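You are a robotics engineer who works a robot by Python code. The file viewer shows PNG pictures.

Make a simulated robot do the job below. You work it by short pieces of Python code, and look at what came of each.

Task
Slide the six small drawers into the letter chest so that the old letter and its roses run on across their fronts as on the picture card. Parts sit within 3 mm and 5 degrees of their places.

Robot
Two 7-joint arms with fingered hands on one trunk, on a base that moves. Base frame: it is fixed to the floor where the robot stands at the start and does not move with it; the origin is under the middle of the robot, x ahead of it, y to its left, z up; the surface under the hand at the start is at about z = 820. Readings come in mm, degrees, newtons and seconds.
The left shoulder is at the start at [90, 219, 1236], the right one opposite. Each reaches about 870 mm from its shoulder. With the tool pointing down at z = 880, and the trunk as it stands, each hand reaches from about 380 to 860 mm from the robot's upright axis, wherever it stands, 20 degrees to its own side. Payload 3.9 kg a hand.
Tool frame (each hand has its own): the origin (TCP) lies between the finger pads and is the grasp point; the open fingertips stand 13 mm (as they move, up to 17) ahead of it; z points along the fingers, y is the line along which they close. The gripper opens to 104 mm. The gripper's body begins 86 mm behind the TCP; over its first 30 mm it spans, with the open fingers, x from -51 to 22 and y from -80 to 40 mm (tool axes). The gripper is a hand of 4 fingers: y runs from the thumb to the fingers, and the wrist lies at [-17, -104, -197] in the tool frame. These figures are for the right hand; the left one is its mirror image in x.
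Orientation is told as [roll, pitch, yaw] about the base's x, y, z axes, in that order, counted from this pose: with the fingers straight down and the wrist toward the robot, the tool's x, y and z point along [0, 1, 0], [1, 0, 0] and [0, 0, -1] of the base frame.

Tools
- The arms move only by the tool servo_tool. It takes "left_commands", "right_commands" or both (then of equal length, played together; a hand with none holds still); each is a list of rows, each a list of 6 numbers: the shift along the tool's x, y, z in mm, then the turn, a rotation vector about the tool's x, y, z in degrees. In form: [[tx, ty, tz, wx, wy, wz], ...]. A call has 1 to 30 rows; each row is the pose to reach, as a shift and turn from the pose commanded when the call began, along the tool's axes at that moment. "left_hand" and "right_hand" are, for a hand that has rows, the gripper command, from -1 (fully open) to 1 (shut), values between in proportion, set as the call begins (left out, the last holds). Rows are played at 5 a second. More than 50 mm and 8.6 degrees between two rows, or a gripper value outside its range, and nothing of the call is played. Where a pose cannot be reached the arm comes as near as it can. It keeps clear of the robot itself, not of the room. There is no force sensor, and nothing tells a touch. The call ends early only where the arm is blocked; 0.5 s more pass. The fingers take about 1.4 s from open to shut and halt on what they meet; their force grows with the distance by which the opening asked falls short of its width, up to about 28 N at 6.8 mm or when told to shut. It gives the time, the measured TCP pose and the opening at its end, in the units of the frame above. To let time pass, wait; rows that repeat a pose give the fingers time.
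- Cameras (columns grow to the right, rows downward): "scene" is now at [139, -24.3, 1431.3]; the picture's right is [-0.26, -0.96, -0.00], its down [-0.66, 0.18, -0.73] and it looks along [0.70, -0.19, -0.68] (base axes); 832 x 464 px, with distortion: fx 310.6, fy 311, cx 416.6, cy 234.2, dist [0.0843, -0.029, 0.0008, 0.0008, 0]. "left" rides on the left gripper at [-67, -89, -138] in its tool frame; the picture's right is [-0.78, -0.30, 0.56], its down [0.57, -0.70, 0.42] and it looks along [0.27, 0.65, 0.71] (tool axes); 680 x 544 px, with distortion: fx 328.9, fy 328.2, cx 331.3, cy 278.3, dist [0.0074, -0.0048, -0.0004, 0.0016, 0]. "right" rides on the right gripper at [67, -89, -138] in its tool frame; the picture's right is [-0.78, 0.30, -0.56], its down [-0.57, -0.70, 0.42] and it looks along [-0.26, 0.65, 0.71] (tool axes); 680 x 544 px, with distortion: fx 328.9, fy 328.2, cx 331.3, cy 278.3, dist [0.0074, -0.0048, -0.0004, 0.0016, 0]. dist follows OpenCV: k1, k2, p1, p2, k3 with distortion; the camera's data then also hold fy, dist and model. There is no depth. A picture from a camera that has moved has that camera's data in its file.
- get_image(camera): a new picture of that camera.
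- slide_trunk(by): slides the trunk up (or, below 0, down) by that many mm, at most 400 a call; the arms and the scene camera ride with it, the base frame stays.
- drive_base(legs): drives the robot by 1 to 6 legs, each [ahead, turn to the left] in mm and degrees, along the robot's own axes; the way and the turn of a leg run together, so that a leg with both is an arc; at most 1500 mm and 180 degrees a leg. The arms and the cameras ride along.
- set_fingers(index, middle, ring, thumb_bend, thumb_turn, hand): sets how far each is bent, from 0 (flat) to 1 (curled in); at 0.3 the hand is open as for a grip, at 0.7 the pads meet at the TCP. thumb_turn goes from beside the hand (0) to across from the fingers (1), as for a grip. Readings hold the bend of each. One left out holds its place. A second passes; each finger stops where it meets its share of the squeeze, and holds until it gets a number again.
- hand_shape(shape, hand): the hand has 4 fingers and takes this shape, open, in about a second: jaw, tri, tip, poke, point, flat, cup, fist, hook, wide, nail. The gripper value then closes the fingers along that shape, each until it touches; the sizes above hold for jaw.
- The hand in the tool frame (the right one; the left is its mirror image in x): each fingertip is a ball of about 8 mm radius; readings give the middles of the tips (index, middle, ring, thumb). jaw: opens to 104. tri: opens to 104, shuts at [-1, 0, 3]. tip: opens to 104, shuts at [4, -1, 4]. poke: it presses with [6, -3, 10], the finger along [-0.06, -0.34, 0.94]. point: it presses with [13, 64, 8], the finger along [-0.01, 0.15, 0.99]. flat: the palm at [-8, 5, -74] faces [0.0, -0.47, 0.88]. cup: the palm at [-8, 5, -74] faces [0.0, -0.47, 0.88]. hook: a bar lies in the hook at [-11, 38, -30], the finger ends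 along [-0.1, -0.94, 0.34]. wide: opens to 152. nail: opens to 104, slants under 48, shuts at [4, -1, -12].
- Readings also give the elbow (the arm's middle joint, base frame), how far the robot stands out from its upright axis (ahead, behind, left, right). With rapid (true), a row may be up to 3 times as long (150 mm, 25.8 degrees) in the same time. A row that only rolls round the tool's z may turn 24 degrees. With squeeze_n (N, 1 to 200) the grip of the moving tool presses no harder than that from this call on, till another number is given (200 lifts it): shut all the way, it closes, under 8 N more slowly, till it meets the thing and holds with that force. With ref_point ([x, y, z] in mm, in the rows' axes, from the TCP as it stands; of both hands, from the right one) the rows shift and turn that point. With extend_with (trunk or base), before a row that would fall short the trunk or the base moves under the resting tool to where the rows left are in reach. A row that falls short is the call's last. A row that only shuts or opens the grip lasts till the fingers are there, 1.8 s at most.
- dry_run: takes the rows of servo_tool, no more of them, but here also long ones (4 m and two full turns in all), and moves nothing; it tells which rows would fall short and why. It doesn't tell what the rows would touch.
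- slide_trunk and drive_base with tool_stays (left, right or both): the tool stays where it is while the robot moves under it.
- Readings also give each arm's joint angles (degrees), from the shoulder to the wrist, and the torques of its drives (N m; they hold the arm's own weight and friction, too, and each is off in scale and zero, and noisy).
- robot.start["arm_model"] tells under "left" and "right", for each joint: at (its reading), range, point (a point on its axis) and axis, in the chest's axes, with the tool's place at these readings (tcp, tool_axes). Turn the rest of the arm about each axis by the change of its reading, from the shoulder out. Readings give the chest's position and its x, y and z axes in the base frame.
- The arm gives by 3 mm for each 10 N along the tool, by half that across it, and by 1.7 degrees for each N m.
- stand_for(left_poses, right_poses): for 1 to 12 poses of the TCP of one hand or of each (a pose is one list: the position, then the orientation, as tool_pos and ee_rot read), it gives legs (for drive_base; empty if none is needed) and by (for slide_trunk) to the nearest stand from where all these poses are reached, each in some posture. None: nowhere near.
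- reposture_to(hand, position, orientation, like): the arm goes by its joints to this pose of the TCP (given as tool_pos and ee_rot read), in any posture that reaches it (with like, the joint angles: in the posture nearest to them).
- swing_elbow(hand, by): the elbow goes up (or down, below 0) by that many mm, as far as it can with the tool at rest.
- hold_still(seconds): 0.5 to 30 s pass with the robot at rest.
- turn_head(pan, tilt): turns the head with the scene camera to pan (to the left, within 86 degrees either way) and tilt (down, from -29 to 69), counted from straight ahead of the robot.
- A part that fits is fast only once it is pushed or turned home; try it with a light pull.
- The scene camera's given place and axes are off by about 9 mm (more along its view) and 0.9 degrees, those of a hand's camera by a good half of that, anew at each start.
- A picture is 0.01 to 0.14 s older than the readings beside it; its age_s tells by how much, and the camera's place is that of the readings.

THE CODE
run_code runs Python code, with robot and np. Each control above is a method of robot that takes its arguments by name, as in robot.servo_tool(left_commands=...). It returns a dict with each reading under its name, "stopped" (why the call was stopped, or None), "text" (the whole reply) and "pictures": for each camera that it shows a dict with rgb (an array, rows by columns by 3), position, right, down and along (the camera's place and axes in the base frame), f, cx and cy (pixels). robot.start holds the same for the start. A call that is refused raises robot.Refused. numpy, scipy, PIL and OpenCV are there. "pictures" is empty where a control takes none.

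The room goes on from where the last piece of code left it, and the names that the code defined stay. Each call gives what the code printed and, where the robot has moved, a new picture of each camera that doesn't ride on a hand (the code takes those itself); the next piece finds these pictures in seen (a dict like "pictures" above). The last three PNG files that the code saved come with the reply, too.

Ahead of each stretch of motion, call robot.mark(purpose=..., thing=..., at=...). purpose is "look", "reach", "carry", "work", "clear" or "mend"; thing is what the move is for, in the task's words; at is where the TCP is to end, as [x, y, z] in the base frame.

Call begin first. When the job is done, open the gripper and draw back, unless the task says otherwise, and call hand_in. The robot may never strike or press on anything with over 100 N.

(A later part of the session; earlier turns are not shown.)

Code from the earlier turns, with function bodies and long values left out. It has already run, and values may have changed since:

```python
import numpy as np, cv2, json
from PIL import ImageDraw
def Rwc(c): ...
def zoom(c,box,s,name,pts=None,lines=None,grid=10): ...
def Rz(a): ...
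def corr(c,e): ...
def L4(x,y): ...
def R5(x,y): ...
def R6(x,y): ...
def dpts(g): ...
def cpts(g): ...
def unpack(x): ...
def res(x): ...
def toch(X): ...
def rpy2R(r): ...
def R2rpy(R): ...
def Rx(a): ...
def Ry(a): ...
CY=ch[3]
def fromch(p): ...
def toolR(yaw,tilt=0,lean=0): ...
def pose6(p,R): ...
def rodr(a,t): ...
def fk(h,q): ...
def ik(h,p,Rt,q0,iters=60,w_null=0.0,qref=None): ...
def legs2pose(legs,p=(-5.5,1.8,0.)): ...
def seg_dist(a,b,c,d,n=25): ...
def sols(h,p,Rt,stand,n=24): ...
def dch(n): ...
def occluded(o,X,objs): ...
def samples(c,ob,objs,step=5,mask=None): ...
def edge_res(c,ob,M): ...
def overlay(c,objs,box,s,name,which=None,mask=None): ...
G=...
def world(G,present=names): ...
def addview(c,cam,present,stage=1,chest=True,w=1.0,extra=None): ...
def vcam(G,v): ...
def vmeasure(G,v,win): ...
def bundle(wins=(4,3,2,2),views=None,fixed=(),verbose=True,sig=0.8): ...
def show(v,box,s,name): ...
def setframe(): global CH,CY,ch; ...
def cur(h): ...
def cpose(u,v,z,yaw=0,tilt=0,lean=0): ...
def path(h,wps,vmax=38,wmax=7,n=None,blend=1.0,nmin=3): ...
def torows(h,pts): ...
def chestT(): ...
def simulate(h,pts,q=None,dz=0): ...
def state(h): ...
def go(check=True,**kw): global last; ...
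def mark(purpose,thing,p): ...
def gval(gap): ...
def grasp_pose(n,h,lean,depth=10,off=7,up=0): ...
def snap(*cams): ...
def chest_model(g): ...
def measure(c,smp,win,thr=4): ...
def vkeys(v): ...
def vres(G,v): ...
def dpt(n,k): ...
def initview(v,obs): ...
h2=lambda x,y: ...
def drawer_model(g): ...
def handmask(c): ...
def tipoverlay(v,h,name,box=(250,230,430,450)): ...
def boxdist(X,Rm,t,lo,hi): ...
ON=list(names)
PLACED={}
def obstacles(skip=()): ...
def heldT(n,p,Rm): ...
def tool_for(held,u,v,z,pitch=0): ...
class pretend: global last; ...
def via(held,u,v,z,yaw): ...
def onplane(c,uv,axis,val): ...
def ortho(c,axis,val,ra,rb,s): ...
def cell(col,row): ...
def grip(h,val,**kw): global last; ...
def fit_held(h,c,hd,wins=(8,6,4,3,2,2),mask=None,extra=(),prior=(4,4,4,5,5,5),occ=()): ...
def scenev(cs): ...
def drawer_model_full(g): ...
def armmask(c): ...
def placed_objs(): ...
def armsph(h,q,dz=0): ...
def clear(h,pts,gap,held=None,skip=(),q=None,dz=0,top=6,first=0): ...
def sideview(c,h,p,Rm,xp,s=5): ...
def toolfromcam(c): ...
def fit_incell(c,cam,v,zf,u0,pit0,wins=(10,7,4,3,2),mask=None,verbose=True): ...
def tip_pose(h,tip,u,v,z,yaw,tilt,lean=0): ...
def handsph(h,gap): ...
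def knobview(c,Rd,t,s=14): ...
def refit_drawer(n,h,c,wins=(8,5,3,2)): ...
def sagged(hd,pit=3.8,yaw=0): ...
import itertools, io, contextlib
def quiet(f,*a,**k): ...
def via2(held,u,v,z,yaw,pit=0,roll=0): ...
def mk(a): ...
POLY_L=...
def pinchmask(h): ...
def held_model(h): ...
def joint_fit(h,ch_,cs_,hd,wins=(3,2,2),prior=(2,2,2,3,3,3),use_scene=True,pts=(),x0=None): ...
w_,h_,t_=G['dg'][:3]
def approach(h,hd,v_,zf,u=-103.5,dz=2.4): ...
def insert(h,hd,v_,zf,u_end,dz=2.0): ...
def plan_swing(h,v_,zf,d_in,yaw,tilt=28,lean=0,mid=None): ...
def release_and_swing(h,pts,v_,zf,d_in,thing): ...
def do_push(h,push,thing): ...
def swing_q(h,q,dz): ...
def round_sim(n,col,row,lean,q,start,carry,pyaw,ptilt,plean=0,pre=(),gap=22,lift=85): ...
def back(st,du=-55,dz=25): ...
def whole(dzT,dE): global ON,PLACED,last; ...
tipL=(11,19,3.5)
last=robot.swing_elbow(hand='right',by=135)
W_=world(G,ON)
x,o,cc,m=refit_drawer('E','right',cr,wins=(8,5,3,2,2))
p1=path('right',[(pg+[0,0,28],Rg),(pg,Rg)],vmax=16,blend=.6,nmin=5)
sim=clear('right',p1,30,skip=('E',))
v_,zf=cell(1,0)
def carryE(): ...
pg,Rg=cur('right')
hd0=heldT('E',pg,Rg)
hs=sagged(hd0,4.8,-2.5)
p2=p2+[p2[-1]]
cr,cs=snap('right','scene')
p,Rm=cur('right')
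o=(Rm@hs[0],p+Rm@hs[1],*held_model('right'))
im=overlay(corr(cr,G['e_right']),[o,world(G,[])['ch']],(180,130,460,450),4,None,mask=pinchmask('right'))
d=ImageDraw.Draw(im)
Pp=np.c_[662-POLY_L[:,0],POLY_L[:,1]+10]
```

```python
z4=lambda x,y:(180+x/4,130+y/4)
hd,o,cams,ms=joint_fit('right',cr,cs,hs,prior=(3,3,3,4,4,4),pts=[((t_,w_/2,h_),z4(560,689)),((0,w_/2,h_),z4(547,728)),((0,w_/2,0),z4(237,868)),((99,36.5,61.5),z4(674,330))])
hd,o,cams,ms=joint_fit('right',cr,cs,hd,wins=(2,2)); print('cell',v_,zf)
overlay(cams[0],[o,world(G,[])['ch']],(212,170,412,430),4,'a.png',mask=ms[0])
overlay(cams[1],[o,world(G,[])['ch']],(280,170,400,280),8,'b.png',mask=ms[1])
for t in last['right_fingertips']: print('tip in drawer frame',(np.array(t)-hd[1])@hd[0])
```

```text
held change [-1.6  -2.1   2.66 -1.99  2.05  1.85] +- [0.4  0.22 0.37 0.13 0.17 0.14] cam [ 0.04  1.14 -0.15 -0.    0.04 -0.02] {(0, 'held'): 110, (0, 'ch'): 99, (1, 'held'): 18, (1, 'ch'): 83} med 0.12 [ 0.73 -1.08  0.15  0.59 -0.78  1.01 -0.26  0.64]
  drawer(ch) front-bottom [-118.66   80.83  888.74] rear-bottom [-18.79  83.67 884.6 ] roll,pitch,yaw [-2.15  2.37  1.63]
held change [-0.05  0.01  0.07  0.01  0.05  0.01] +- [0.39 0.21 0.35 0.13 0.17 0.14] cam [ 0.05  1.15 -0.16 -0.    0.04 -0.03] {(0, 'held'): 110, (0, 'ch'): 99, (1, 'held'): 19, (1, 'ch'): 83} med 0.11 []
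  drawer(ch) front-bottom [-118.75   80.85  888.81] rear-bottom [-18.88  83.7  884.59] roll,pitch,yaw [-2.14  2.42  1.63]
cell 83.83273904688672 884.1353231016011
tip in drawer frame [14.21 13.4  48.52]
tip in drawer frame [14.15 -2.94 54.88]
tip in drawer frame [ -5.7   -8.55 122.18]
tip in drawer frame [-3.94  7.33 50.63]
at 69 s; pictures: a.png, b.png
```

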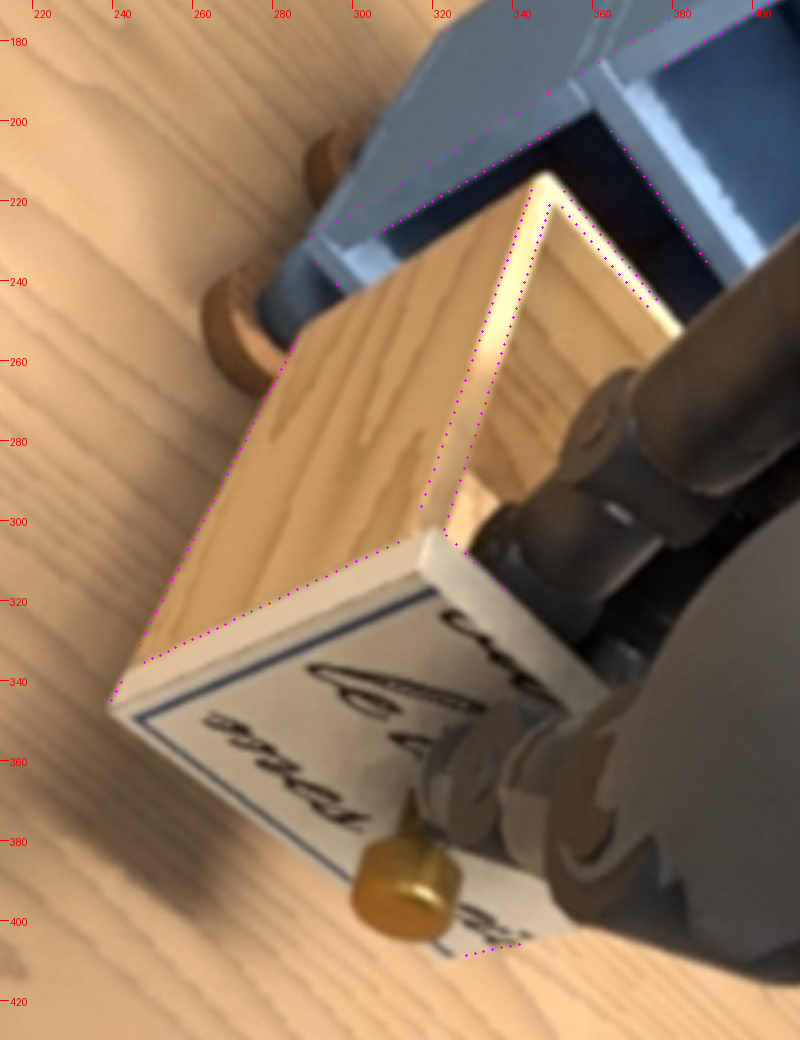

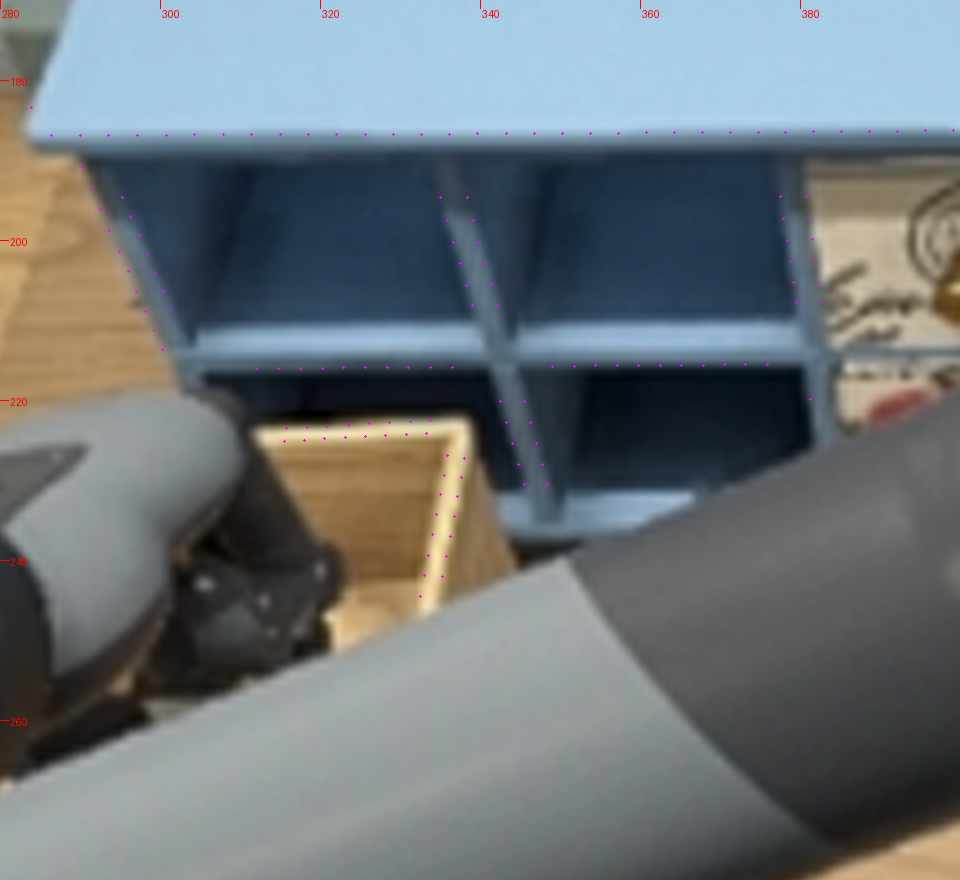

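```python
hd,o=approach('right',hd,v_,zf)
```

```text
t 70.2 stopped None
right tcp(ch) [-95.8   91.54 942.1 ] rpy [-11.5   -6.9    0.43] gap 0.0 q [ 87.4   1.7 -92.7  86.5  43.8 -93.3 104.8] elbow [-227. -230. 1199.] card 148 trunk 1226.3 
   tips [[6.6, 7.3, 5.2], [-10.7, 7.9, 2.4], [-30.4, -3.6, -64.2], [0.9, -9.3, 1.8]] bend [0.69, 0.7, 1.0, 0.68, 1.0]
held change [-0.68  1.75 -0.43  0.32  0.07 -1.78] +- [0.36 0.19 0.33 0.13 0.17 0.13] cam [ 0.3   0.54  0.89  0.   -0.08 -0.11] {(0, 'held'): 107, (0, 'ch'): 119, (1, 'held'): 20, (1, 'ch'): 79} med 0.13 []
  drawer(ch) front-bottom [-102.88   86.18  887.61] rear-bottom [ -2.93  83.16 887.2 ] roll,pitch,yaw [ 0.79  0.23 -1.73]
cell 83.83 884.14
at 70 s; pictures: scene, a.png
```

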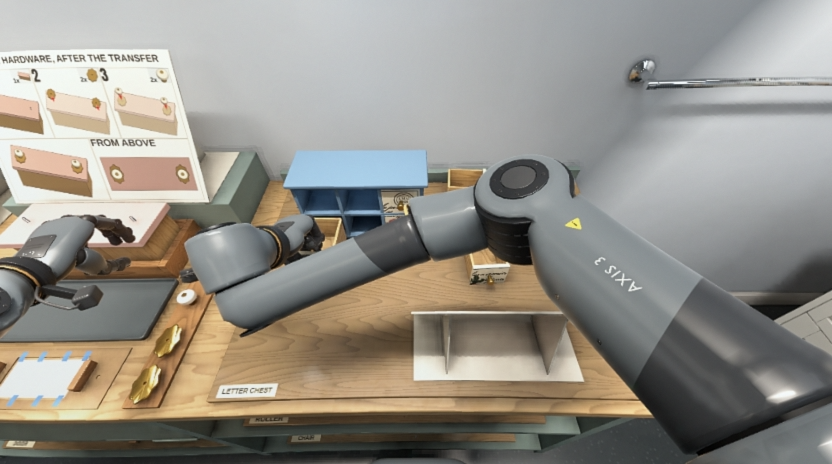

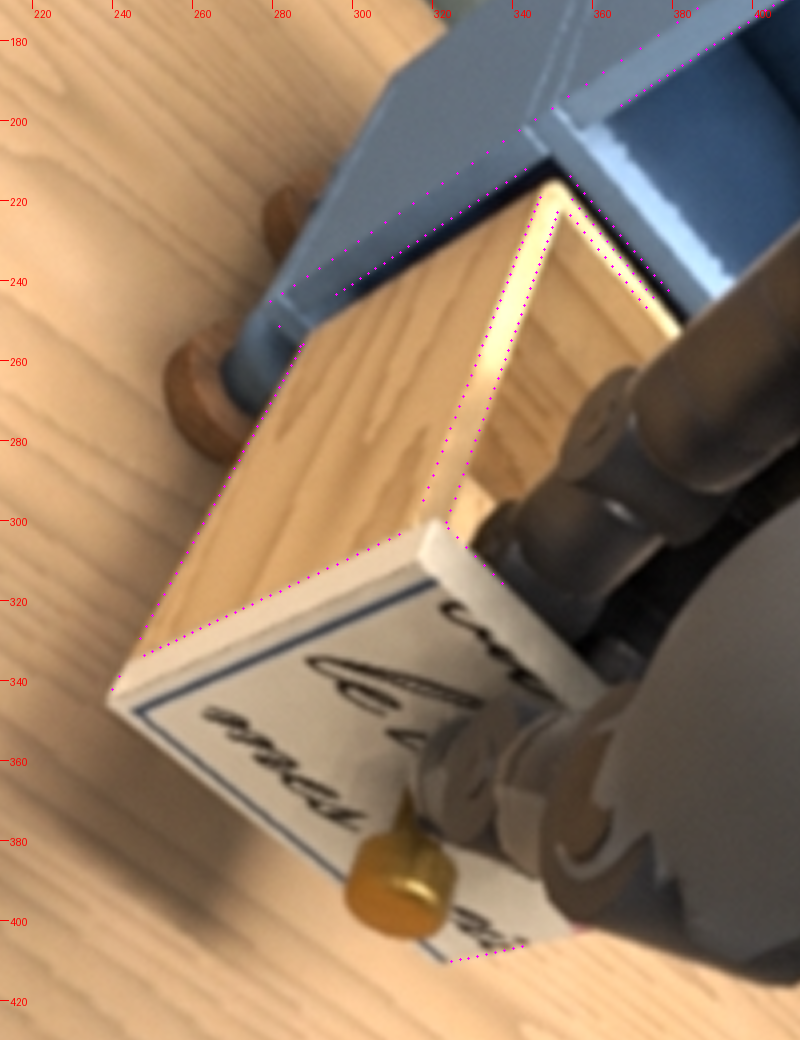

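```python
def insert(h,hd,v_,zf,u_end,dz=2.2):
    pts=[via(hd,-102,v_,zf+dz+.4,0),via(hd,-99,v_,zf+dz+.3,0),via(hd,-93,v_,zf+dz+.2,0)]
    pts+=[via(hd,-93+(u_end+93)*s_,v_,zf+dz-.6*s_,0) for s_ in (.3,.6,.87,1)]
    clear(h,pts,20,top=4)
    go(**{h:pts}); print('err',(cur(h)[0]-pts[-1][0])@Rz(CY))
    c=snap(h)[0]
    box=(220,150,480,430) if h=='left' else (182,160,442,440)
    p,Rm=cur(h); overlay(corr(c,G['e_'+h]),[(Rm@hd[0],p+Rm@hd[1],*held_model(h)),world(G,[])['ch']],box,3.5,'a.png',mask=pinchmask(h))
insert('right',hd,v_,zf,-60)
```

```text
right sim: max err 0.0 min card 147 end q [ 88.   2. -94.  80.  44. -87.  99.] elbow [-227. -228. 1203.] wrist [-182.  110. 1121.]
   clear: [(2, 'chest', 'm2', 6), (17, 'chesttop', 'r2', 6), (67, 'otherarm', 'cam', 0), (82, 'card', 'fore', 0)]
t 71.9 stopped None
right tcp(ch) [-53.77  89.7  939.6 ] rpy [-12.6   -7.3    2.03] gap 0.0 q [ 87.5   1.4 -93.3  79.2  43.2 -87.7  98.7] elbow [-225. -227. 1199.] card 151 trunk 1226.3 
   tips [[6.6, 7.3, 5.2], [-10.7, 7.9, 2.4], [-30.4, -3.6, -64.2], [0.4, -9.8, 2.1]] bend [0.69, 0.7, 1.0, 0.68, 1.0]
err [-0.46 -0.45 -0.57]
at 72 s; pictures: scene, a.png
```

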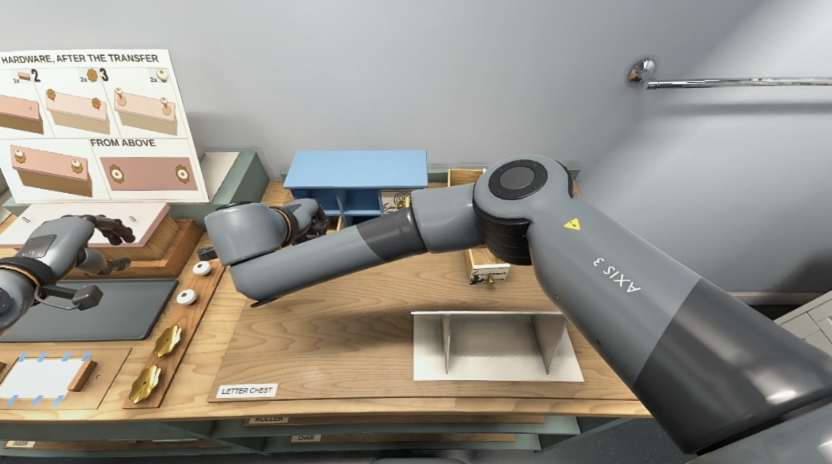

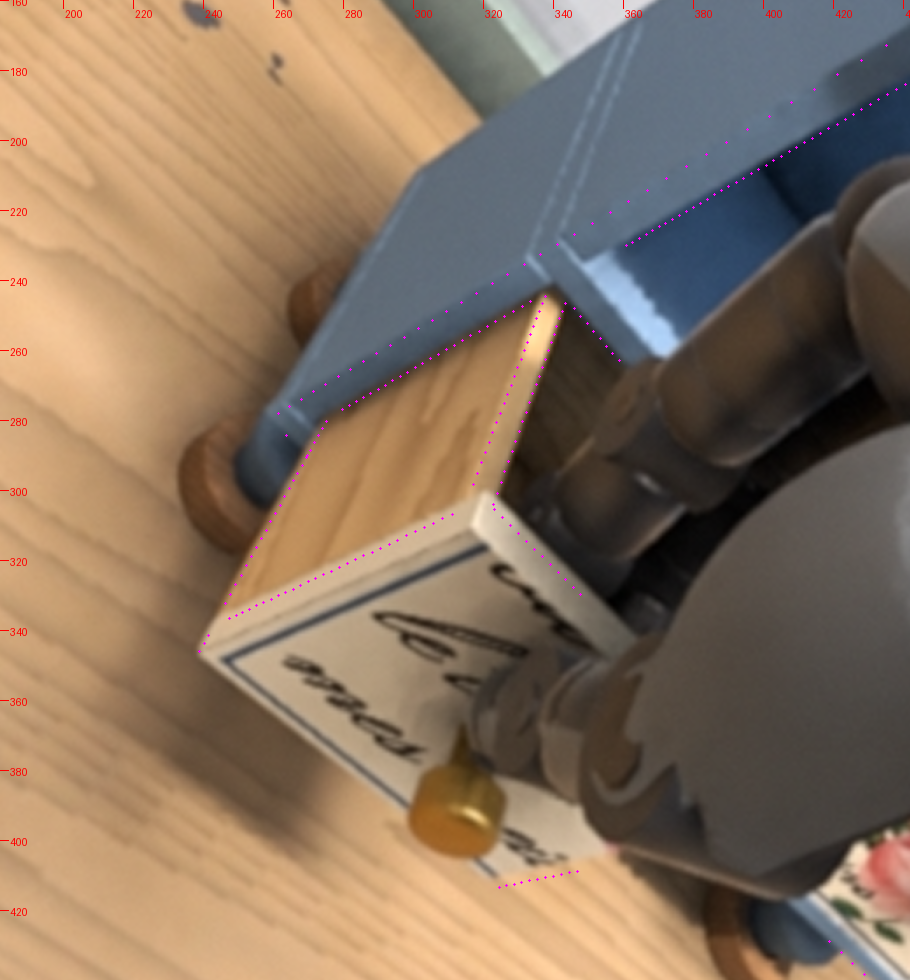

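```python
for lean in (24,28,32):
    pg,Rg=grasp_pose('D','right',lean,depth=13,off=8); o_,Rc=chestT()
    q,e,_=ik('right',Rc.T@(pg-o_),Rc.T@Rg,[50,36,-30,50,90,-60,-90]); print('lean',lean,round(e,1))
    for dz in (-20,20,60,100):
        q2=swing_q('right',q,dz); Xa,ra=armsph('right',q2); O=obstacles()
        print('  ',np.round(q2),'elbow',np.round(toch(Xa[9])[0]),'card',round((boxdist(Xa,*O['card'])-ra).min()))
p,Rm=cur('right'); res_=[]
def mkD(a,lean):
    pg,Rg=grasp_pose('D','right',lean,depth=13,off=8)
    y1,l1,t1,y2,l2,z2=a
    return path('right',[(p+Rz(CY)@[-12,0,30],Rm),cpose(-100,20,1000,y1*.3,t1,l1),cpose(-90,-170,1000,y1,t1,l1),cpose(60,-290,z2,y2,0,l2),(pg+[0,0,45],Rg)],vmax=40,wmax=7.5,blend=1.2)
for a in itertools.product((15,45),(0,15),(0,),(55,80),(5,25),(975,1010)):
    pts=mkD(a,28); s_=quiet(simulate,'right',pts); Q=np.array([b[0] for b in s_])
    res_.append((round(max(b[1] for b in s_),1),round(np.abs(np.diff(Q,axis=0)).max()),round(np.abs(Q[:,5]).min()),a,np.round(Q[-1]),len(pts),np.round(s_[-1][2][3])))
res_.sort(key=lambda a:(a[0]>1,-a[2]))
for a in res_[:8]: print(a)
```

```text
lean 24 0.0
   [ 54.  23. -19.  47.  68. -65. -88.] elbow [-253. -392. 1098.] card 13
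   [ 60.  35. -49.  49.  96. -54. -85.] elbow [-246. -428. 1138.] card 55
   [ 69.  39. -71.  47. 119. -46. -89.] elbow [-235. -431. 1177.] card 95
   [  82.   36. -102.   39.  155.  -43. -103.] elbow [-219. -402. 1218.] card 136
lean 28 0.0
   [ 50.  26. -23.  55.  70. -61. -86.] elbow [-266. -410. 1086.] card 1
   [ 56.  37. -47.  56.  92. -50. -84.] elbow [-258. -443. 1125.] card 46
   [ 65.  42. -67.  55. 111. -42. -86.] elbow [-247. -451. 1166.] card 87
   [ 76.  43. -88.  52. 136. -36. -96.] elbow [-233. -439. 1206.] card 124
lean 32 0.0
   [ 46.  28. -25.  60.  70. -57. -86.] elbow [-278. -423. 1076.] card -3
   [ 53.  39. -46.  61.  88. -46. -83.] elbow [-269. -455. 1116.] card 43
   [ 61.  44. -64.  61. 105. -38. -84.] elbow [-258. -465. 1156.] card 82
   [ 71.  46. -82.  59. 126. -32. -92.] elbow [-244. -459. 1195.] card 117
(np.float64(0.0), 20, 39, (15, 0, 0, 55, 5, 1010), array([ 69.,  47., -69.,  61., 112., -43., -81.]), 21, array([-249., -467., 1192.]))
(np.float64(0.0), 20, 38, (15, 0, 0, 80, 5, 1010), array([ 69.,  47., -71.,  61., 113., -42., -82.]), 22, array([-248., -466., 1195.]))
(np.float64(0.0), 22, 38, (15, 15, 0, 55, 5, 1010), array([ 69.,  47., -71.,  61., 113., -42., -82.]), 21, array([-248., -466., 1195.]))
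(np.float64(0.0), 22, 38, (15, 15, 0, 80, 5, 1010), array([ 71.,  47., -73.,  61., 116., -41., -83.]), 22, array([-247., -465., 1201.]))
(np.float64(0.0), 14, 38, (45, 0, 0, 55, 5, 1010), array([ 69.,  47., -70.,  61., 112., -43., -81.]), 20, array([-249., -466., 1193.]))
(np.float64(0.0), 23, 37, (45, 0, 0, 80, 5, 1010), array([ 70.,  47., -72.,  61., 115., -42., -82.]), 19, array([-248., -466., 1198.]))
(np.float64(0.0), 14, 36, (45, 0, 0, 55, 5, 975), array([ 69.,  47., -70.,  61., 112., -43., -81.]), 20, array([-249., -466., 1193.]))
(np.float64(0.0), 23, 36, (45, 0, 0, 80, 5, 975), array([ 70.,  47., -72.,  61., 115., -42., -82.]), 19, array([-248., -466., 1198.]))
at 72 s; pictures: none, as the robot has not moved
```

```python
LEAN_D=26
p,Rm=cur('right'); pg,Rg=grasp_pose('D','right',LEAN_D,depth=13,off=8)
pr=path('right',[(p+Rz(CY)@[-12,0,32],Rm),cpose(-100,20,1003,13,0,3),cpose(-92,-175,1003,45,0,0),cpose(60,-290,1005,58,0,8),(pg+[0,0,42],Rg)],vmax=40,wmax=7.5,blend=1.0)
pr=[(p,Rm)]*3+pr
for t in pr[2:8]: print(toch(t[0])[0])
simR=clear('right',pr,24,first=4)
def left_in(v_,zf,d_in,yaw,tilt,n):
    a=np.arcsin(6.0/d_in); ku=-(119-d_in)*np.cos(a)-32.7*np.sin(a); kz=zf+32.7*np.cos(a)-(119-d_in)*np.sin(a)
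    pl=path('left',[tip_pose('left',tipL,ku-36,v_+70,kz+12,yaw+4,tilt),tip_pose('left',tipL,ku-22,v_,kz-1,yaw,tilt)],vmax=32,blend=.8)
    push=[tip_pose('left',tipL,-72,v_,zf+25,yaw,tilt),tip_pose('left',tipL,-57,v_,zf+30,yaw,tilt),tip_pose('left',tipL,-25.5,v_,zf+30,yaw,tilt)]
    return [cur('left')]*(n-len(pl))+pl,push
pl,push=left_in(v_,zf,38,-14,28,len(pr))
def pair(pl,pr):
    sl=quiet(simulate,'left',pl); sr=quiet(simulate,'right',pr); out=[]
    for i in range(len(pl)):
        X=[]
        for h,pp,ss in (('left',pl,sl),('right',pr,sr)):
            S_=handsph(h,24); Xa,ra=armsph(h,ss[i][0]); X.append((np.vstack([pp[i][0]+S_[:,:3]@pp[i][1].T,Xa]),np.r_[S_[:,3],ra]))
        out.append((np.linalg.norm(X[0][0][:,None]-X[1][0][None],axis=2)-X[0][1][:,None]-X[1][1][None]).min())
    print('arm to arm',np.round(out))
pair(pl,pr); simL=clear('left',pl,22)
with pretend('left',*pl[-1]): clear('left',path('left',push,vmax=12),22,q=simL[-1][0])
print(len(pr),robot.dry_run(left_commands=torows('left',pl),right_commands=torows('right',pr))['text'])
```

```text
[-53.77  89.7  939.6 ]
[-57.56  89.7  949.71]
[-67.16  80.42 967.34]
[-81.68  57.29 986.2 ]
[-93.5   25.57 997.3 ]
[ -98.27   -9.73 1002.57]
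right sim: max err 0.0 min card 151 end q [ 69.  45. -69.  58. 113. -45. -82.] elbow [-245. -458. 1192.] wrist [  92. -392. 1110.]
   clear: [(14, 'D', 'i0', 22), (15, 'chest', 'm2', 4), (22, 'chesttop', 'm2', 5), (35, 'Aknob', 'm2', 9), (44, 'Dknob', 't0', 22), (67, 'wall', 'r1', 22)]
arm to arm [ 89.  89.  89.  84.  89. 118. 166. 216. 250. 274. 305. 327. 327. 327. 327. 327. 327. 327. 327. 328. 328. 328. 328.]
left sim: max err 0.0 min card 250 end q [  71.   85. -128.  129.  -47.  -54.  136.] elbow [-377.  376. 1259.] wrist [-303.  139. 1021.]
   clear: [(-10, 'otherarm', 'palm', 17), (45, 'table', 't0', 22), (60, 'pink', 'm0', 11), (89, 'chest', 'm2', 22), (117, 'chesttop', 'm2', 22), (132, 'cardback', 'cam', 22)]
left sim: max err 0.0 min card 246 end q [  77.   79. -123.  119.  -38.  -45.  137.] elbow [-348.  360. 1264.] wrist [-221.  139. 1033.]
   clear: [(-39, 'otherarm', 'palm', 6), (8, 'chest', 'm2', 8), (46, 'table', 't0', 0), (49, 'chesttop', 'r2', 8), (131, 'card', 'cam', 4), (132, 'Aknob', 'i2', 8)]
23 every row is in reach
left fingertips at the last pose, as now bent (base frame): [[615.0, -24.0, 902.0], [625.0, -8.0, 902.0], [596.0, 36.0, 941.0], [591.0, 3.0, 884.0]]
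right fingertips at the last pose, as now bent (base frame): [[748.0, -454.0, 919.0], [763.0, -459.0, 928.0], [746.0, -465.0, 997.0], [745.0, -471.0, 925.0]]
at 72 s; pictures: scene
```

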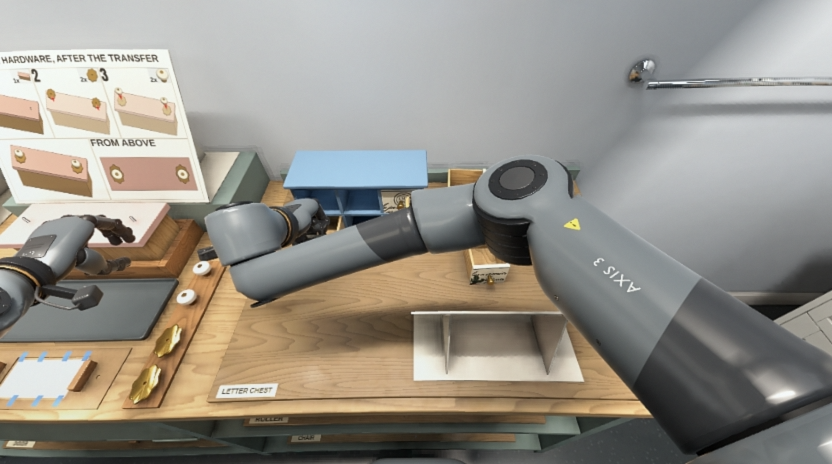

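```python
mark('reach','the bottom middle drawer (red rose); left hand to the knob of the bottom left drawer',pg)
go(left=pl,right=pr,right_hand=gval(24))
def check_tip(v_,zf,d_in):
    cs=snap('scene')[0]
    try:
        o,c_,m,x=fit_incell(cs,'scene',v_,zf,d_in-100,-np.degrees(np.arcsin(6/d_in)),wins=(3,2,2))
        p,Rm=cur('left'); print('tip',toch(p+Rm@last['left_fingertips'][1]),'knob',toch(o[1]+o[0]@[-19,0,32.7]))
        overlay(c_,[o],(250,140,450,310),6,'a.png',which=[o],mask=m)
    except Exception as e:
        print('no fit',e); zoom(cs,(250,140,450,310),6,'a.png')
check_tip(v_,zf,38)
cr=snap('right')[0]
x,o,cc,m=refit_drawer('D','right',cr)
overlay(cc,[o],(100,130,500,500),2.5,'b.png',mask=m)
```

```text
t 78.0 stopped None
left tcp(ch) [-128.64   77.23  896.8 ] rpy [  0.1  -28.1  -14.27] gap 24.0 q [  66.1   86.7 -122.5  130.   -47.   -52.   133.3] elbow [-389.  378. 1252.] card 250 trunk 1224.0 
   tips [[-8.3, 19.2, 3.8], [11.5, 18.2, 2.7], [29.9, -7.1, -53.2], [-0.4, -20.1, 3.1]] bend [0.61, 0.62, 0.95, 0.6, 1.0]
right tcp(ch) [ 173.69 -291.61  926.  ] rpy [-25.9    0.2   85.13] gap 24.1 q [ 70.   45.1 -69.6  57.8 113.5 -45.4 -82. ] elbow [-242. -460. 1191.] card 171 trunk 1224.0 
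   tips [[9.8, 19.9, 3.8], [-10.6, 19.8, 4.5], [-30.2, -7.6, -54.7], [-0.3, -20.3, 3.0]] bend [0.6, 0.61, 0.95, 0.6, 1.0]
u,pitch,dv,dz [-58.92 -10.12  -0.45  -0.08] cam [ 0.87  0.33 -2.35 -0.04  0.02  0.07] 40 83 0.11
tip [[-109.02   84.11  903.01]] knob [[-82.45  83.38 902.55]]
D shift(ch) [-1.9   1.9   0.92] yaw 0.04 151 0.2
at 78 s; pictures: scene, a.png, b.png
```

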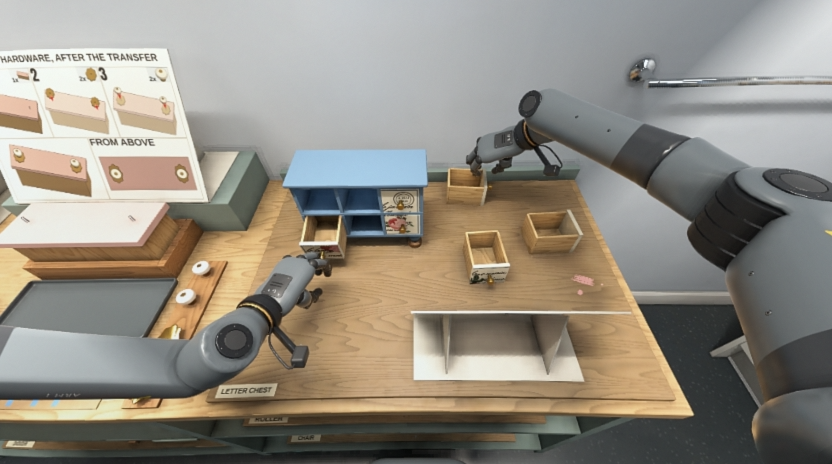

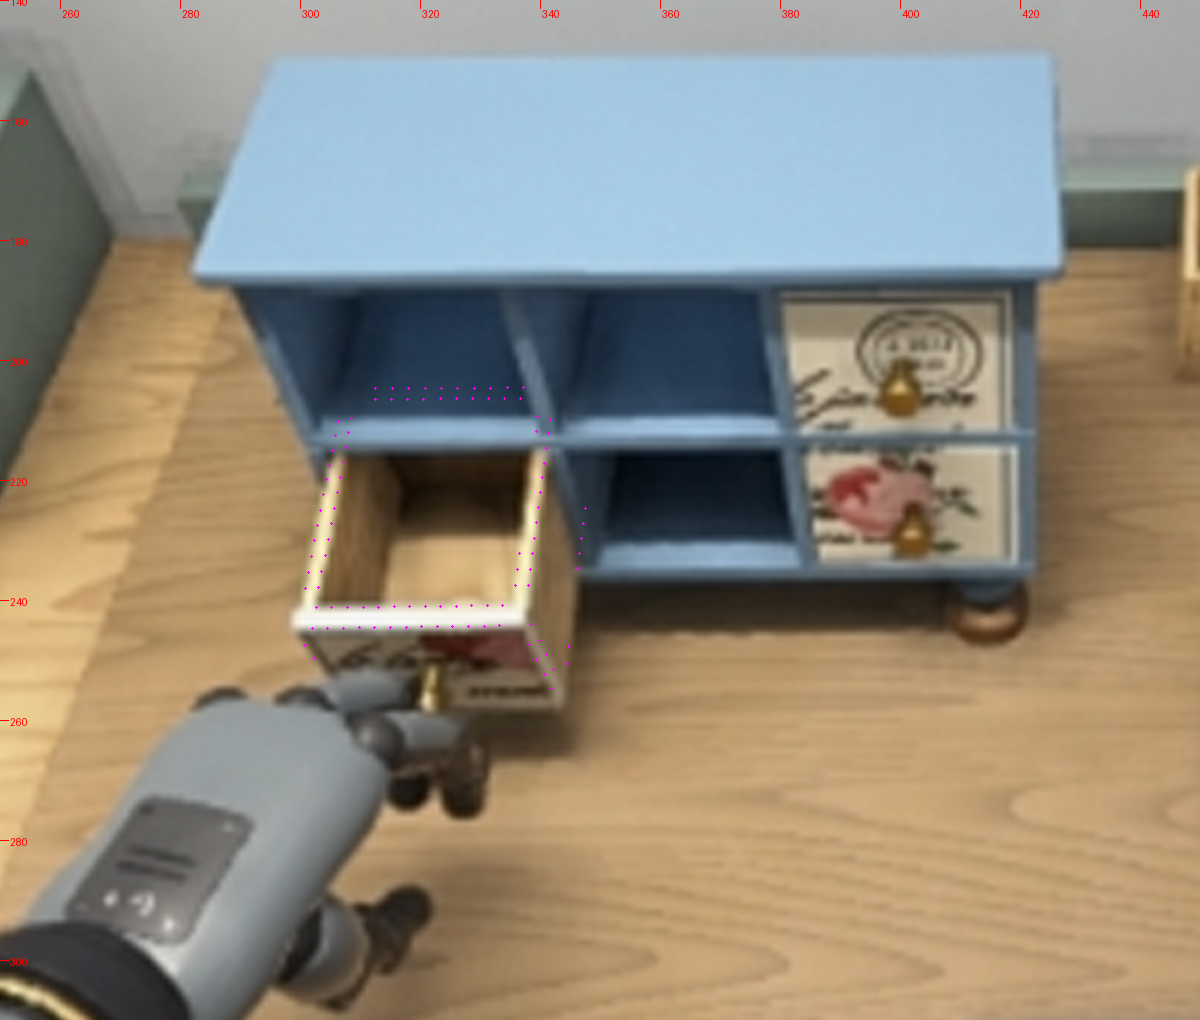

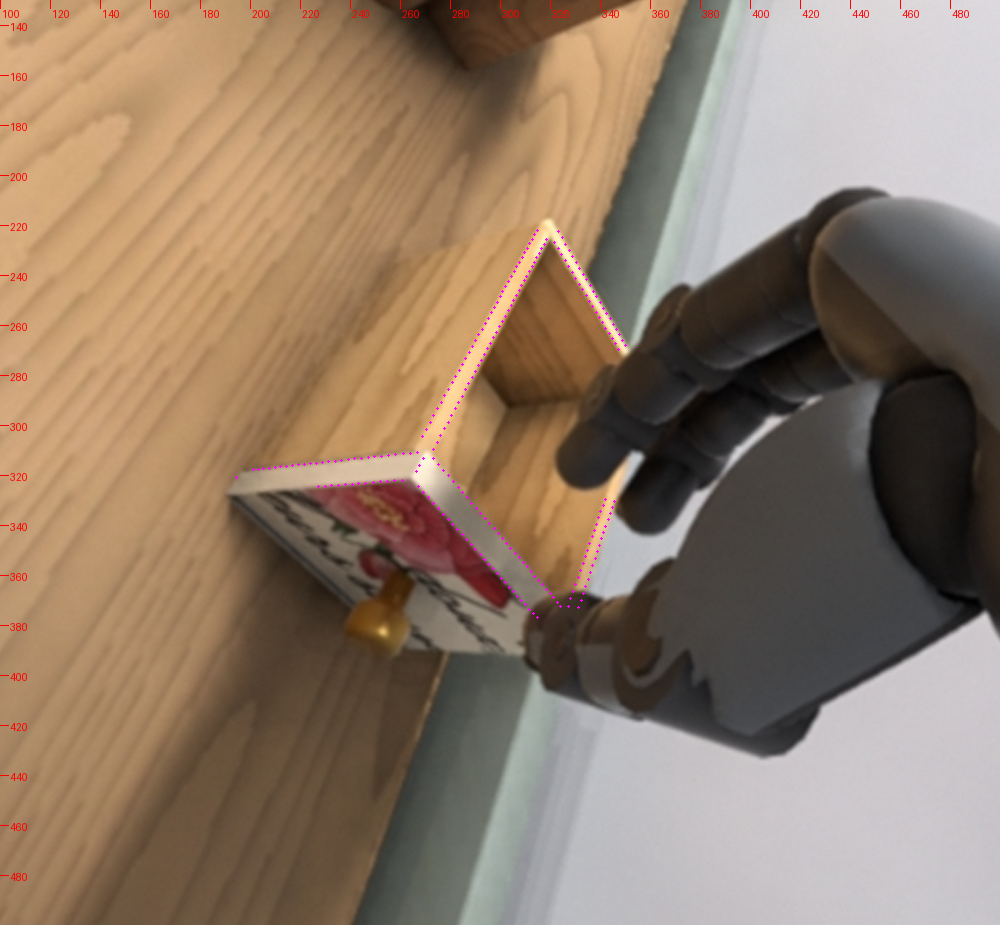

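```python
xD=x.copy()
c,cs=do_push('left',push,'the bottom left drawer')
print(last['left_fingertips'])
```

```text
t 80.3 stopped None
left tcp(ch) [-47.57  75.7  910.6 ] rpy [  0.3  -28.3  -14.47] gap 23.4 q [  69.5   81.8 -115.3  120.1  -38.1  -43.2  132.8] elbow [-361.  368. 1248.] card 248 trunk 1224.3 
   tips [[-8.3, 19.2, 3.8], [11.5, 16.3, 2.0], [29.9, -7.1, -53.2], [0.4, -20.4, 2.2]] bend [0.61, 0.64, 0.95, 0.6, 1.0]
tip [[-29.9   83.03 916.62]]
[[-8.3, 19.2, 3.8], [11.5, 16.3, 2.0], [29.9, -7.1, -53.2], [0.4, -20.4, 2.2]]
at 80 s; pictures: scene, a.png, b.png
```

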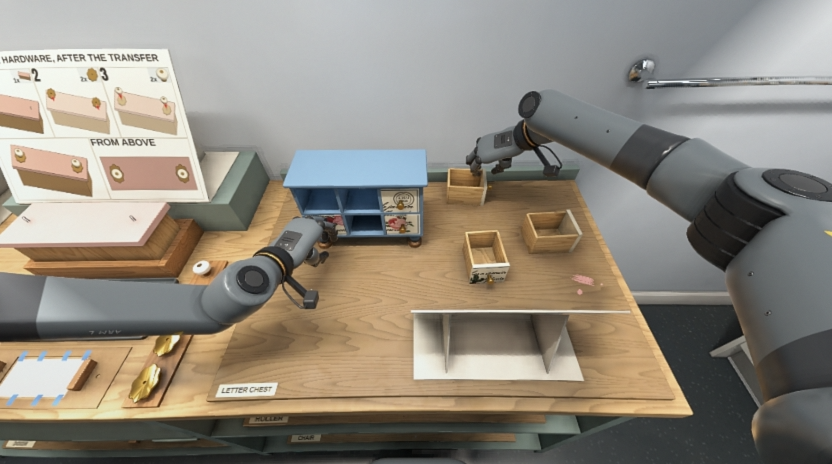

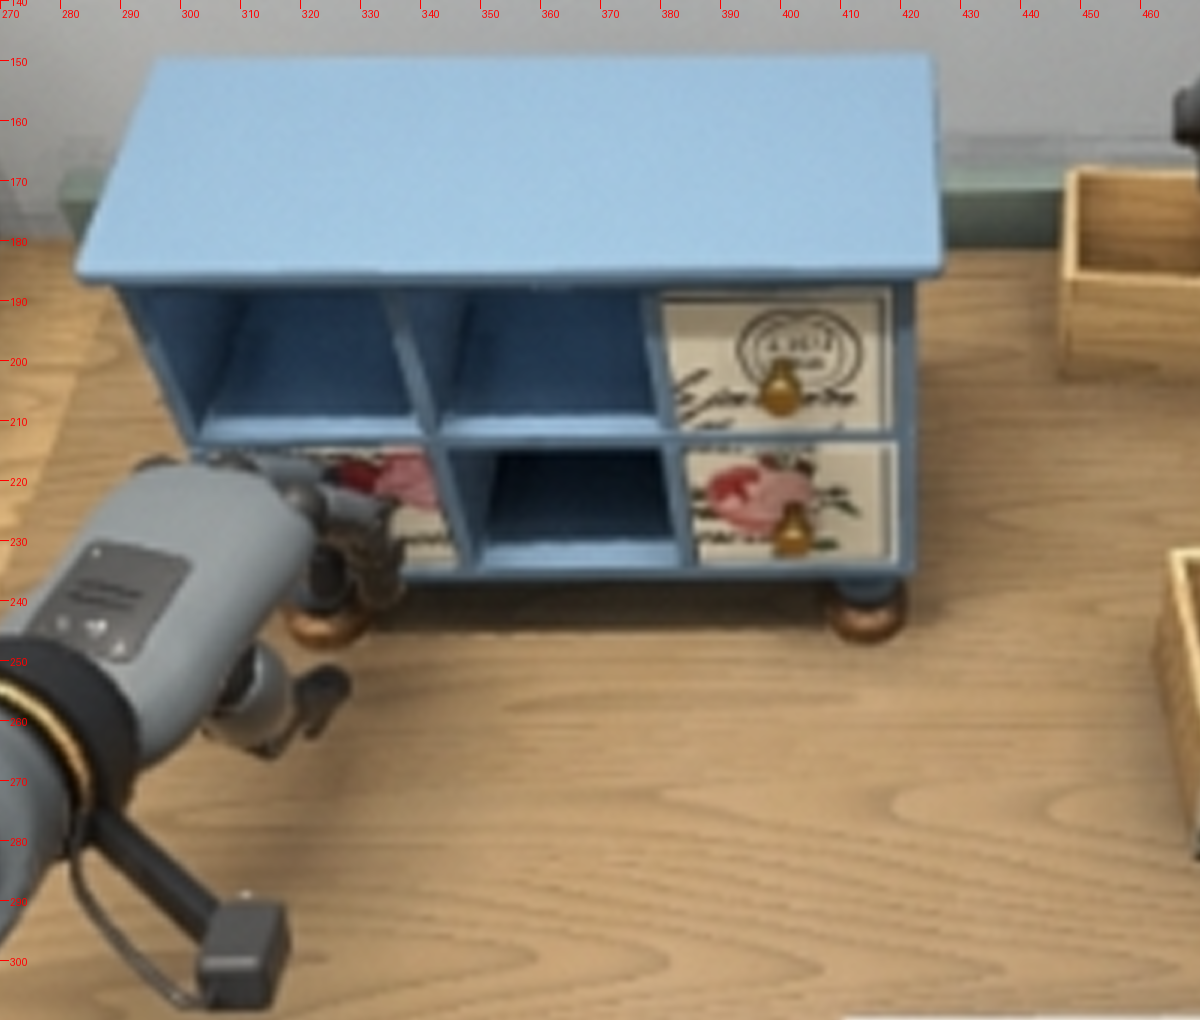

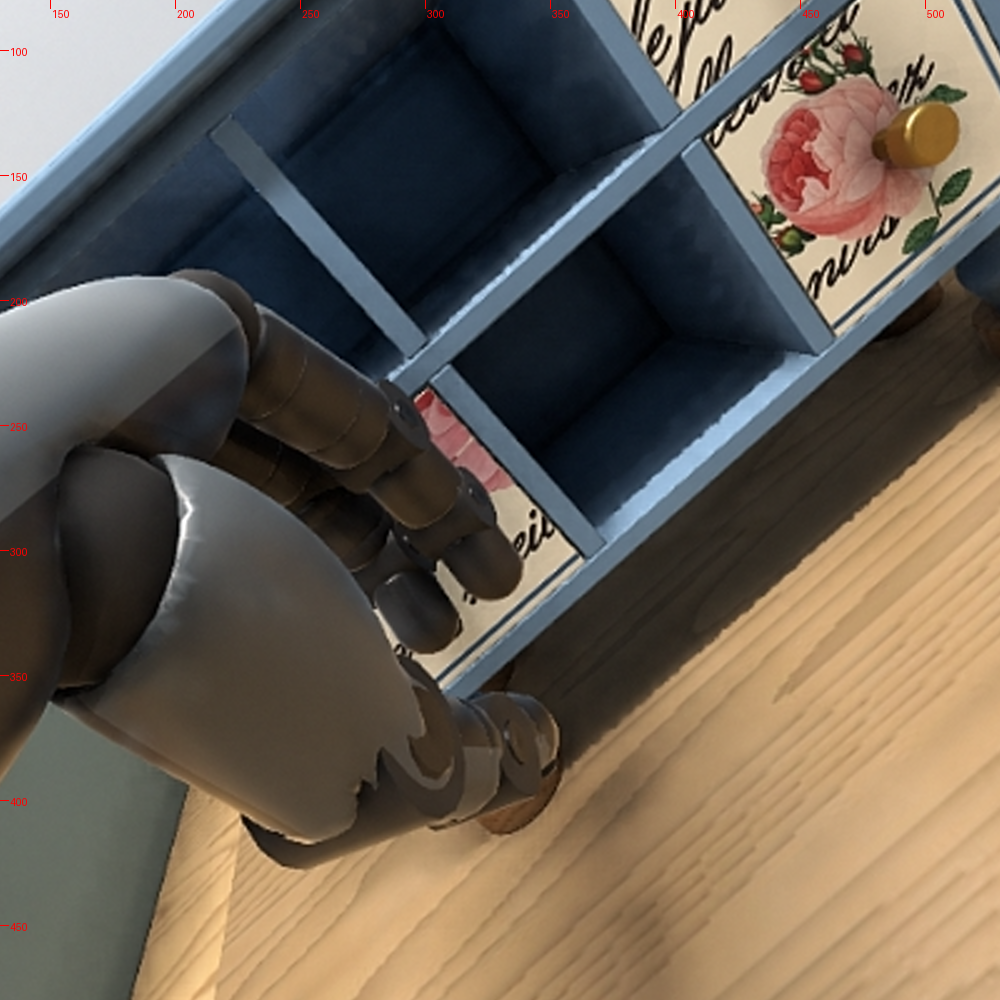

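```python
PLACED['E']=cell(1,0)
G['dD'][:2]=(G['dD'][:2]+xD[:2])/2
PARK=cpose(-120,345,990,10,28,0)
p,Rm=cur('left'); pl=path('left',[(p+Rz(CY)@[-45,15,8],Rm),PARK]); simL=clear('left',pl,22,first=1)
pg,Rg=grasp_pose('D','right',LEAN_D,depth=13.5,off=8)
p1=path('right',[(pg,Rg)],vmax=14,nmin=5); sim=clear('right',p1,24,skip=('D',))
v_,zf=cell(0,0); hs=sagged(heldT('D',pg,Rg),5.5,-2.5)
def carryD(a):
    y1,z1,y2,y3,z3=a
    return path('right',[(pg+Rz(CY)@[-3,0,70],Rg),via(hs,70,-300,z1,y1),via(hs,-85,-265,z1,y2),via(hs,-146,-160,z3,y3),via(hs,-143,-40,(z3+zf)/2,0),via(hs,-124,v_-3,zf+6,0),via(hs,-114,v_,zf+3,0)],blend=0.9,vmax=38)
_l=last; last=dict(last); last['left_tool_pos']=list(PARK[0]); last['left_ee_rot']=list(R2rpy(PARK[1])); last['left_joint angles']=list(simL[-1][0])
res_=[]; O=obstacles()
for a in itertools.product((60,75),(930,965),(25,45),(5,20),(930,)):
    with pretend('right',pg,Rg): p2=carryD(a)
    s_=quiet(simulate,'right',p2,sim[-1][0]); Q=np.array([b[0] for b in s_])
    cc_=min((boxdist(X_[0],*O['card'])-X_[1]).min() for X_ in [armsph('right',q_) for q_ in Q])
    res_.append((round(max(b[1] for b in s_),1),round(cc_),round(np.abs(np.diff(Q,axis=0)).max()),round(np.abs(Q[:,5]).min()),round(np.abs(Q[:,5]).max()),a,np.round(Q[-1]),len(p2),np.round(s_[-1][2][3])))
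res_.sort(key=lambda a:(a[0]>1,-a[1]))
for a in res_[:8]: print(a)
with pretend('right',pg,Rg): p2=carryD(res_[0][5])
clear('right',p2,8,held=hs,skip=('D',),q=sim[-1][0],first=1,top=10)
last=_l
```

```text
left sim: max err 0.0 min card 249 end q [  69.  126. -116.  124.  -52.  -24.  151.] elbow [-566.  378. 1332.] wrist [-305.  329. 1115.]
   clear: [(26, 'Eknob', 'm0', 1), (38, 'chest', 'm2', 1), (64, 'pink', 'm0', 10), (65, 'table', 't0', 1), (67, 'chesttop', 'r2', 1), (143, 'card', 'cam', 1)]
right sim: max err 0.0 min card 145 end q [ 67.  41. -69.  52. 114. -44. -87.] elbow [-243. -443. 1169.] wrist [  91. -391. 1068.]
   clear: [(37, 'table', 'i0', 5), (49, 'rail', 'm0', 5), (65, 'F', 'cam', 5), (66, 'wall', 'r1', 0), (88, 'card', 'fore', 5), (99, 'C', 'cam', 5)]
(np.float64(0.0), 70, 50, 24, 81, (60, 965, 45, 5, 930), array([ 117.,    4., -113.,  100.,   74.,  -80.,  112.]), 22, array([-251., -200., 1336.]))
(np.float64(0.0), 69, 47, 24, 84, (75, 965, 45, 5, 930), array([ 114.,    5., -111.,  100.,   71.,  -83.,  111.]), 22, array([-243., -209., 1323.]))
(np.float64(0.0), 67, 59, 24, 79, (60, 965, 45, 20, 930), array([ 119.,    3., -115.,  100.,   76.,  -78.,  113.]), 20, array([-258., -193., 1344.]))
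(np.float64(0.0), 67, 60, 24, 80, (75, 965, 45, 20, 930), array([ 118.,    4., -114.,  100.,   74.,  -79.,  112.]), 20, array([-253., -198., 1338.]))
(np.float64(0.0), 54, 26, 25, 113, (75, 965, 25, 5, 930), array([  81.,    9.,  -92.,   96.,   40., -107.,   95.]), 23, array([-221., -270., 1178.]))
(np.float64(0.0), 51, 27, 24, 113, (60, 965, 25, 20, 930), array([  80.,    9.,  -91.,   96.,   39., -108.,   94.]), 21, array([-222., -271., 1174.]))
(np.float64(0.0), 49, 27, 24, 114, (60, 965, 25, 5, 930), array([  79.,    8.,  -90.,   96.,   37., -108.,   93.]), 21, array([-224., -272., 1167.]))
(np.float64(0.0), 47, 26, 25, 114, (75, 965, 25, 20, 930), array([  79.,    8.,  -90.,   96.,   38., -108.,   93.]), 23, array([-223., -272., 1168.]))
right sim: max err 0.0 min card 132 end q [ 117.    4. -113.  100.   74.  -80.  112.] elbow [-251. -200. 1336.] wrist [-235.   74. 1114.]
   clear: [(11, 'rail', 'DRAWER', 1), (14, 'chest', 'DRAWER', 21), (19, 'Bknob', 'DRAWER', 18), (23, 'Aknob', 'DRAWER', 18), (25, 'table', 'DRAWER', 1), (37, 'chesttop', 'DRAWER', 12), (38, 'card', 'cam', 13), (38, 'wall', 'DRAWER', 1), (39, 'Eknob', 'DRAWER', 21), (44, 'C', 'DRAWER', 14)]
at 80 s; pictures: none, as the robot has not moved
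```

```python
def carryD(a):
    y1,z1,y2,y3,z3,ro=a
    return path('right',[(pg+Rz(CY)@[-6,0,70],Rg),via2(hs,70,-300,z1,y1,0,ro),via2(hs,-85,-265,z1,y2,0,ro),via2(hs,-146,-160,z3,y3,0,ro*.4),via(hs,-143,-40,(z3+zf)/2-8,0),via(hs,-124,v_-3,zf+6,0),via(hs,-114,v_,zf+3,0)],blend=0.9,vmax=36,wmax=6.5)
_l=last; last=dict(last); last['left_tool_pos']=list(PARK[0]); last['left_ee_rot']=list(R2rpy(PARK[1])); last['left_joint angles']=list(simL[-1][0])
res_=[]
for a in itertools.product((62,),(965,1000),(30,42),(12,25),(945,),(0,8,15)):
    with pretend('right',pg,Rg): p2=carryD(a)
    s_=quiet(simulate,'right',p2,sim[-1][0]); Q=np.array([b[0] for b in s_])
    cc_=min((boxdist(X_[0],*O['card'])-X_[1]).min() for X_ in [armsph('right',q_) for q_ in Q])
    res_.append((round(max(b[1] for b in s_),1),round(cc_),round(np.abs(np.diff(Q,axis=0)).max()),round(np.abs(Q[:,5]).min()),round(np.abs(Q[:,5]).max()),a,np.round(Q[-1]),len(p2),np.round(s_[-1][2][3])))
res_.sort(key=lambda a:(a[0]>1,a[2]-.3*a[1]))
for a in res_[:10]: print(a)
bestD=res_[0][5]
with pretend('right',pg,Rg): p2=carryD(bestD)
clear('right',p2,8,held=hs,skip=('D',),q=sim[-1][0],first=1,top=10)
last=_l
```

```text
(np.float64(0.0), 54, 24, 29, 112, (62, 965, 30, 12, 945, 15), array([  81.,    9.,  -92.,   96.,   40., -107.,   95.]), 22, array([-221., -270., 1178.]))
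(np.float64(0.0), 45, 23, 28, 114, (62, 965, 30, 12, 945, 8), array([  77.,    8.,  -89.,   96.,   35., -109.,   92.]), 22, array([-226., -273., 1158.]))
(np.float64(0.0), 74, 32, 29, 79, (62, 965, 42, 12, 945, 15), array([ 119.,    3., -115.,  100.,   76.,  -78.,  113.]), 23, array([-258., -193., 1343.]))
(np.float64(0.0), 71, 32, 29, 70, (62, 965, 42, 25, 945, 15), array([ 128.,   -1., -119.,  100.,   83.,  -70.,  114.]), 22, array([-284., -167., 1367.]))
(np.float64(0.0), 46, 25, 24, 114, (62, 965, 30, 12, 945, 0), array([  77.,    8.,  -89.,   96.,   36., -109.,   92.]), 21, array([-225., -273., 1160.]))
(np.float64(0.0), 31, 26, 24, 112, (62, 965, 30, 25, 945, 0), array([  80.,    8.,  -91.,   96.,   39., -108.,   94.]), 21, array([-223., -272., 1172.]))
(np.float64(0.0), 74, 39, 28, 78, (62, 965, 42, 12, 945, 8), array([ 120.,    3., -115.,  100.,   76.,  -77.,  113.]), 22, array([-259., -191., 1345.]))
(np.float64(0.0), 27, 27, 24, 114, (62, 965, 42, 12, 945, 0), array([  78.,    8.,  -90.,   96.,   37., -109.,   92.]), 22, array([-224., -273., 1164.]))
(np.float64(0.0), 72, 42, 28, 69, (62, 965, 42, 25, 945, 8), array([ 129.,   -2., -120.,  100.,   84.,  -69.,  114.]), 21, array([-287., -164., 1369.]))
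(np.float64(0.0), 6, 24, 28, 113, (62, 965, 30, 25, 945, 8), array([  79.,    8.,  -90.,   96.,   38., -108.,   93.]), 22, array([-224., -272., 1168.]))
right sim: max err 0.0 min card 123 end q [  81.    9.  -92.   96.   40. -107.   95.] elbow [-221. -270. 1178.] wrist [-235.   74. 1114.]
   clear: [(13, 'rail', 'DRAWER', 1), (14, 'chest', 'DRAWER', 21), (18, 'Bknob', 'DRAWER', 18), (21, 'Aknob', 'DRAWER', 17), (24, 'table', 'DRAWER', 1), (30, 'chesttop', 'DRAWER', 13), (39, 'Eknob', 'DRAWER', 21), (39, 'wall', 'DRAWER', 1), (48, 'card', 'palm2', 16), (50, 'C', 'DRAWER', 13)]
at 80 s; pictures: none, as the robot has not moved
```

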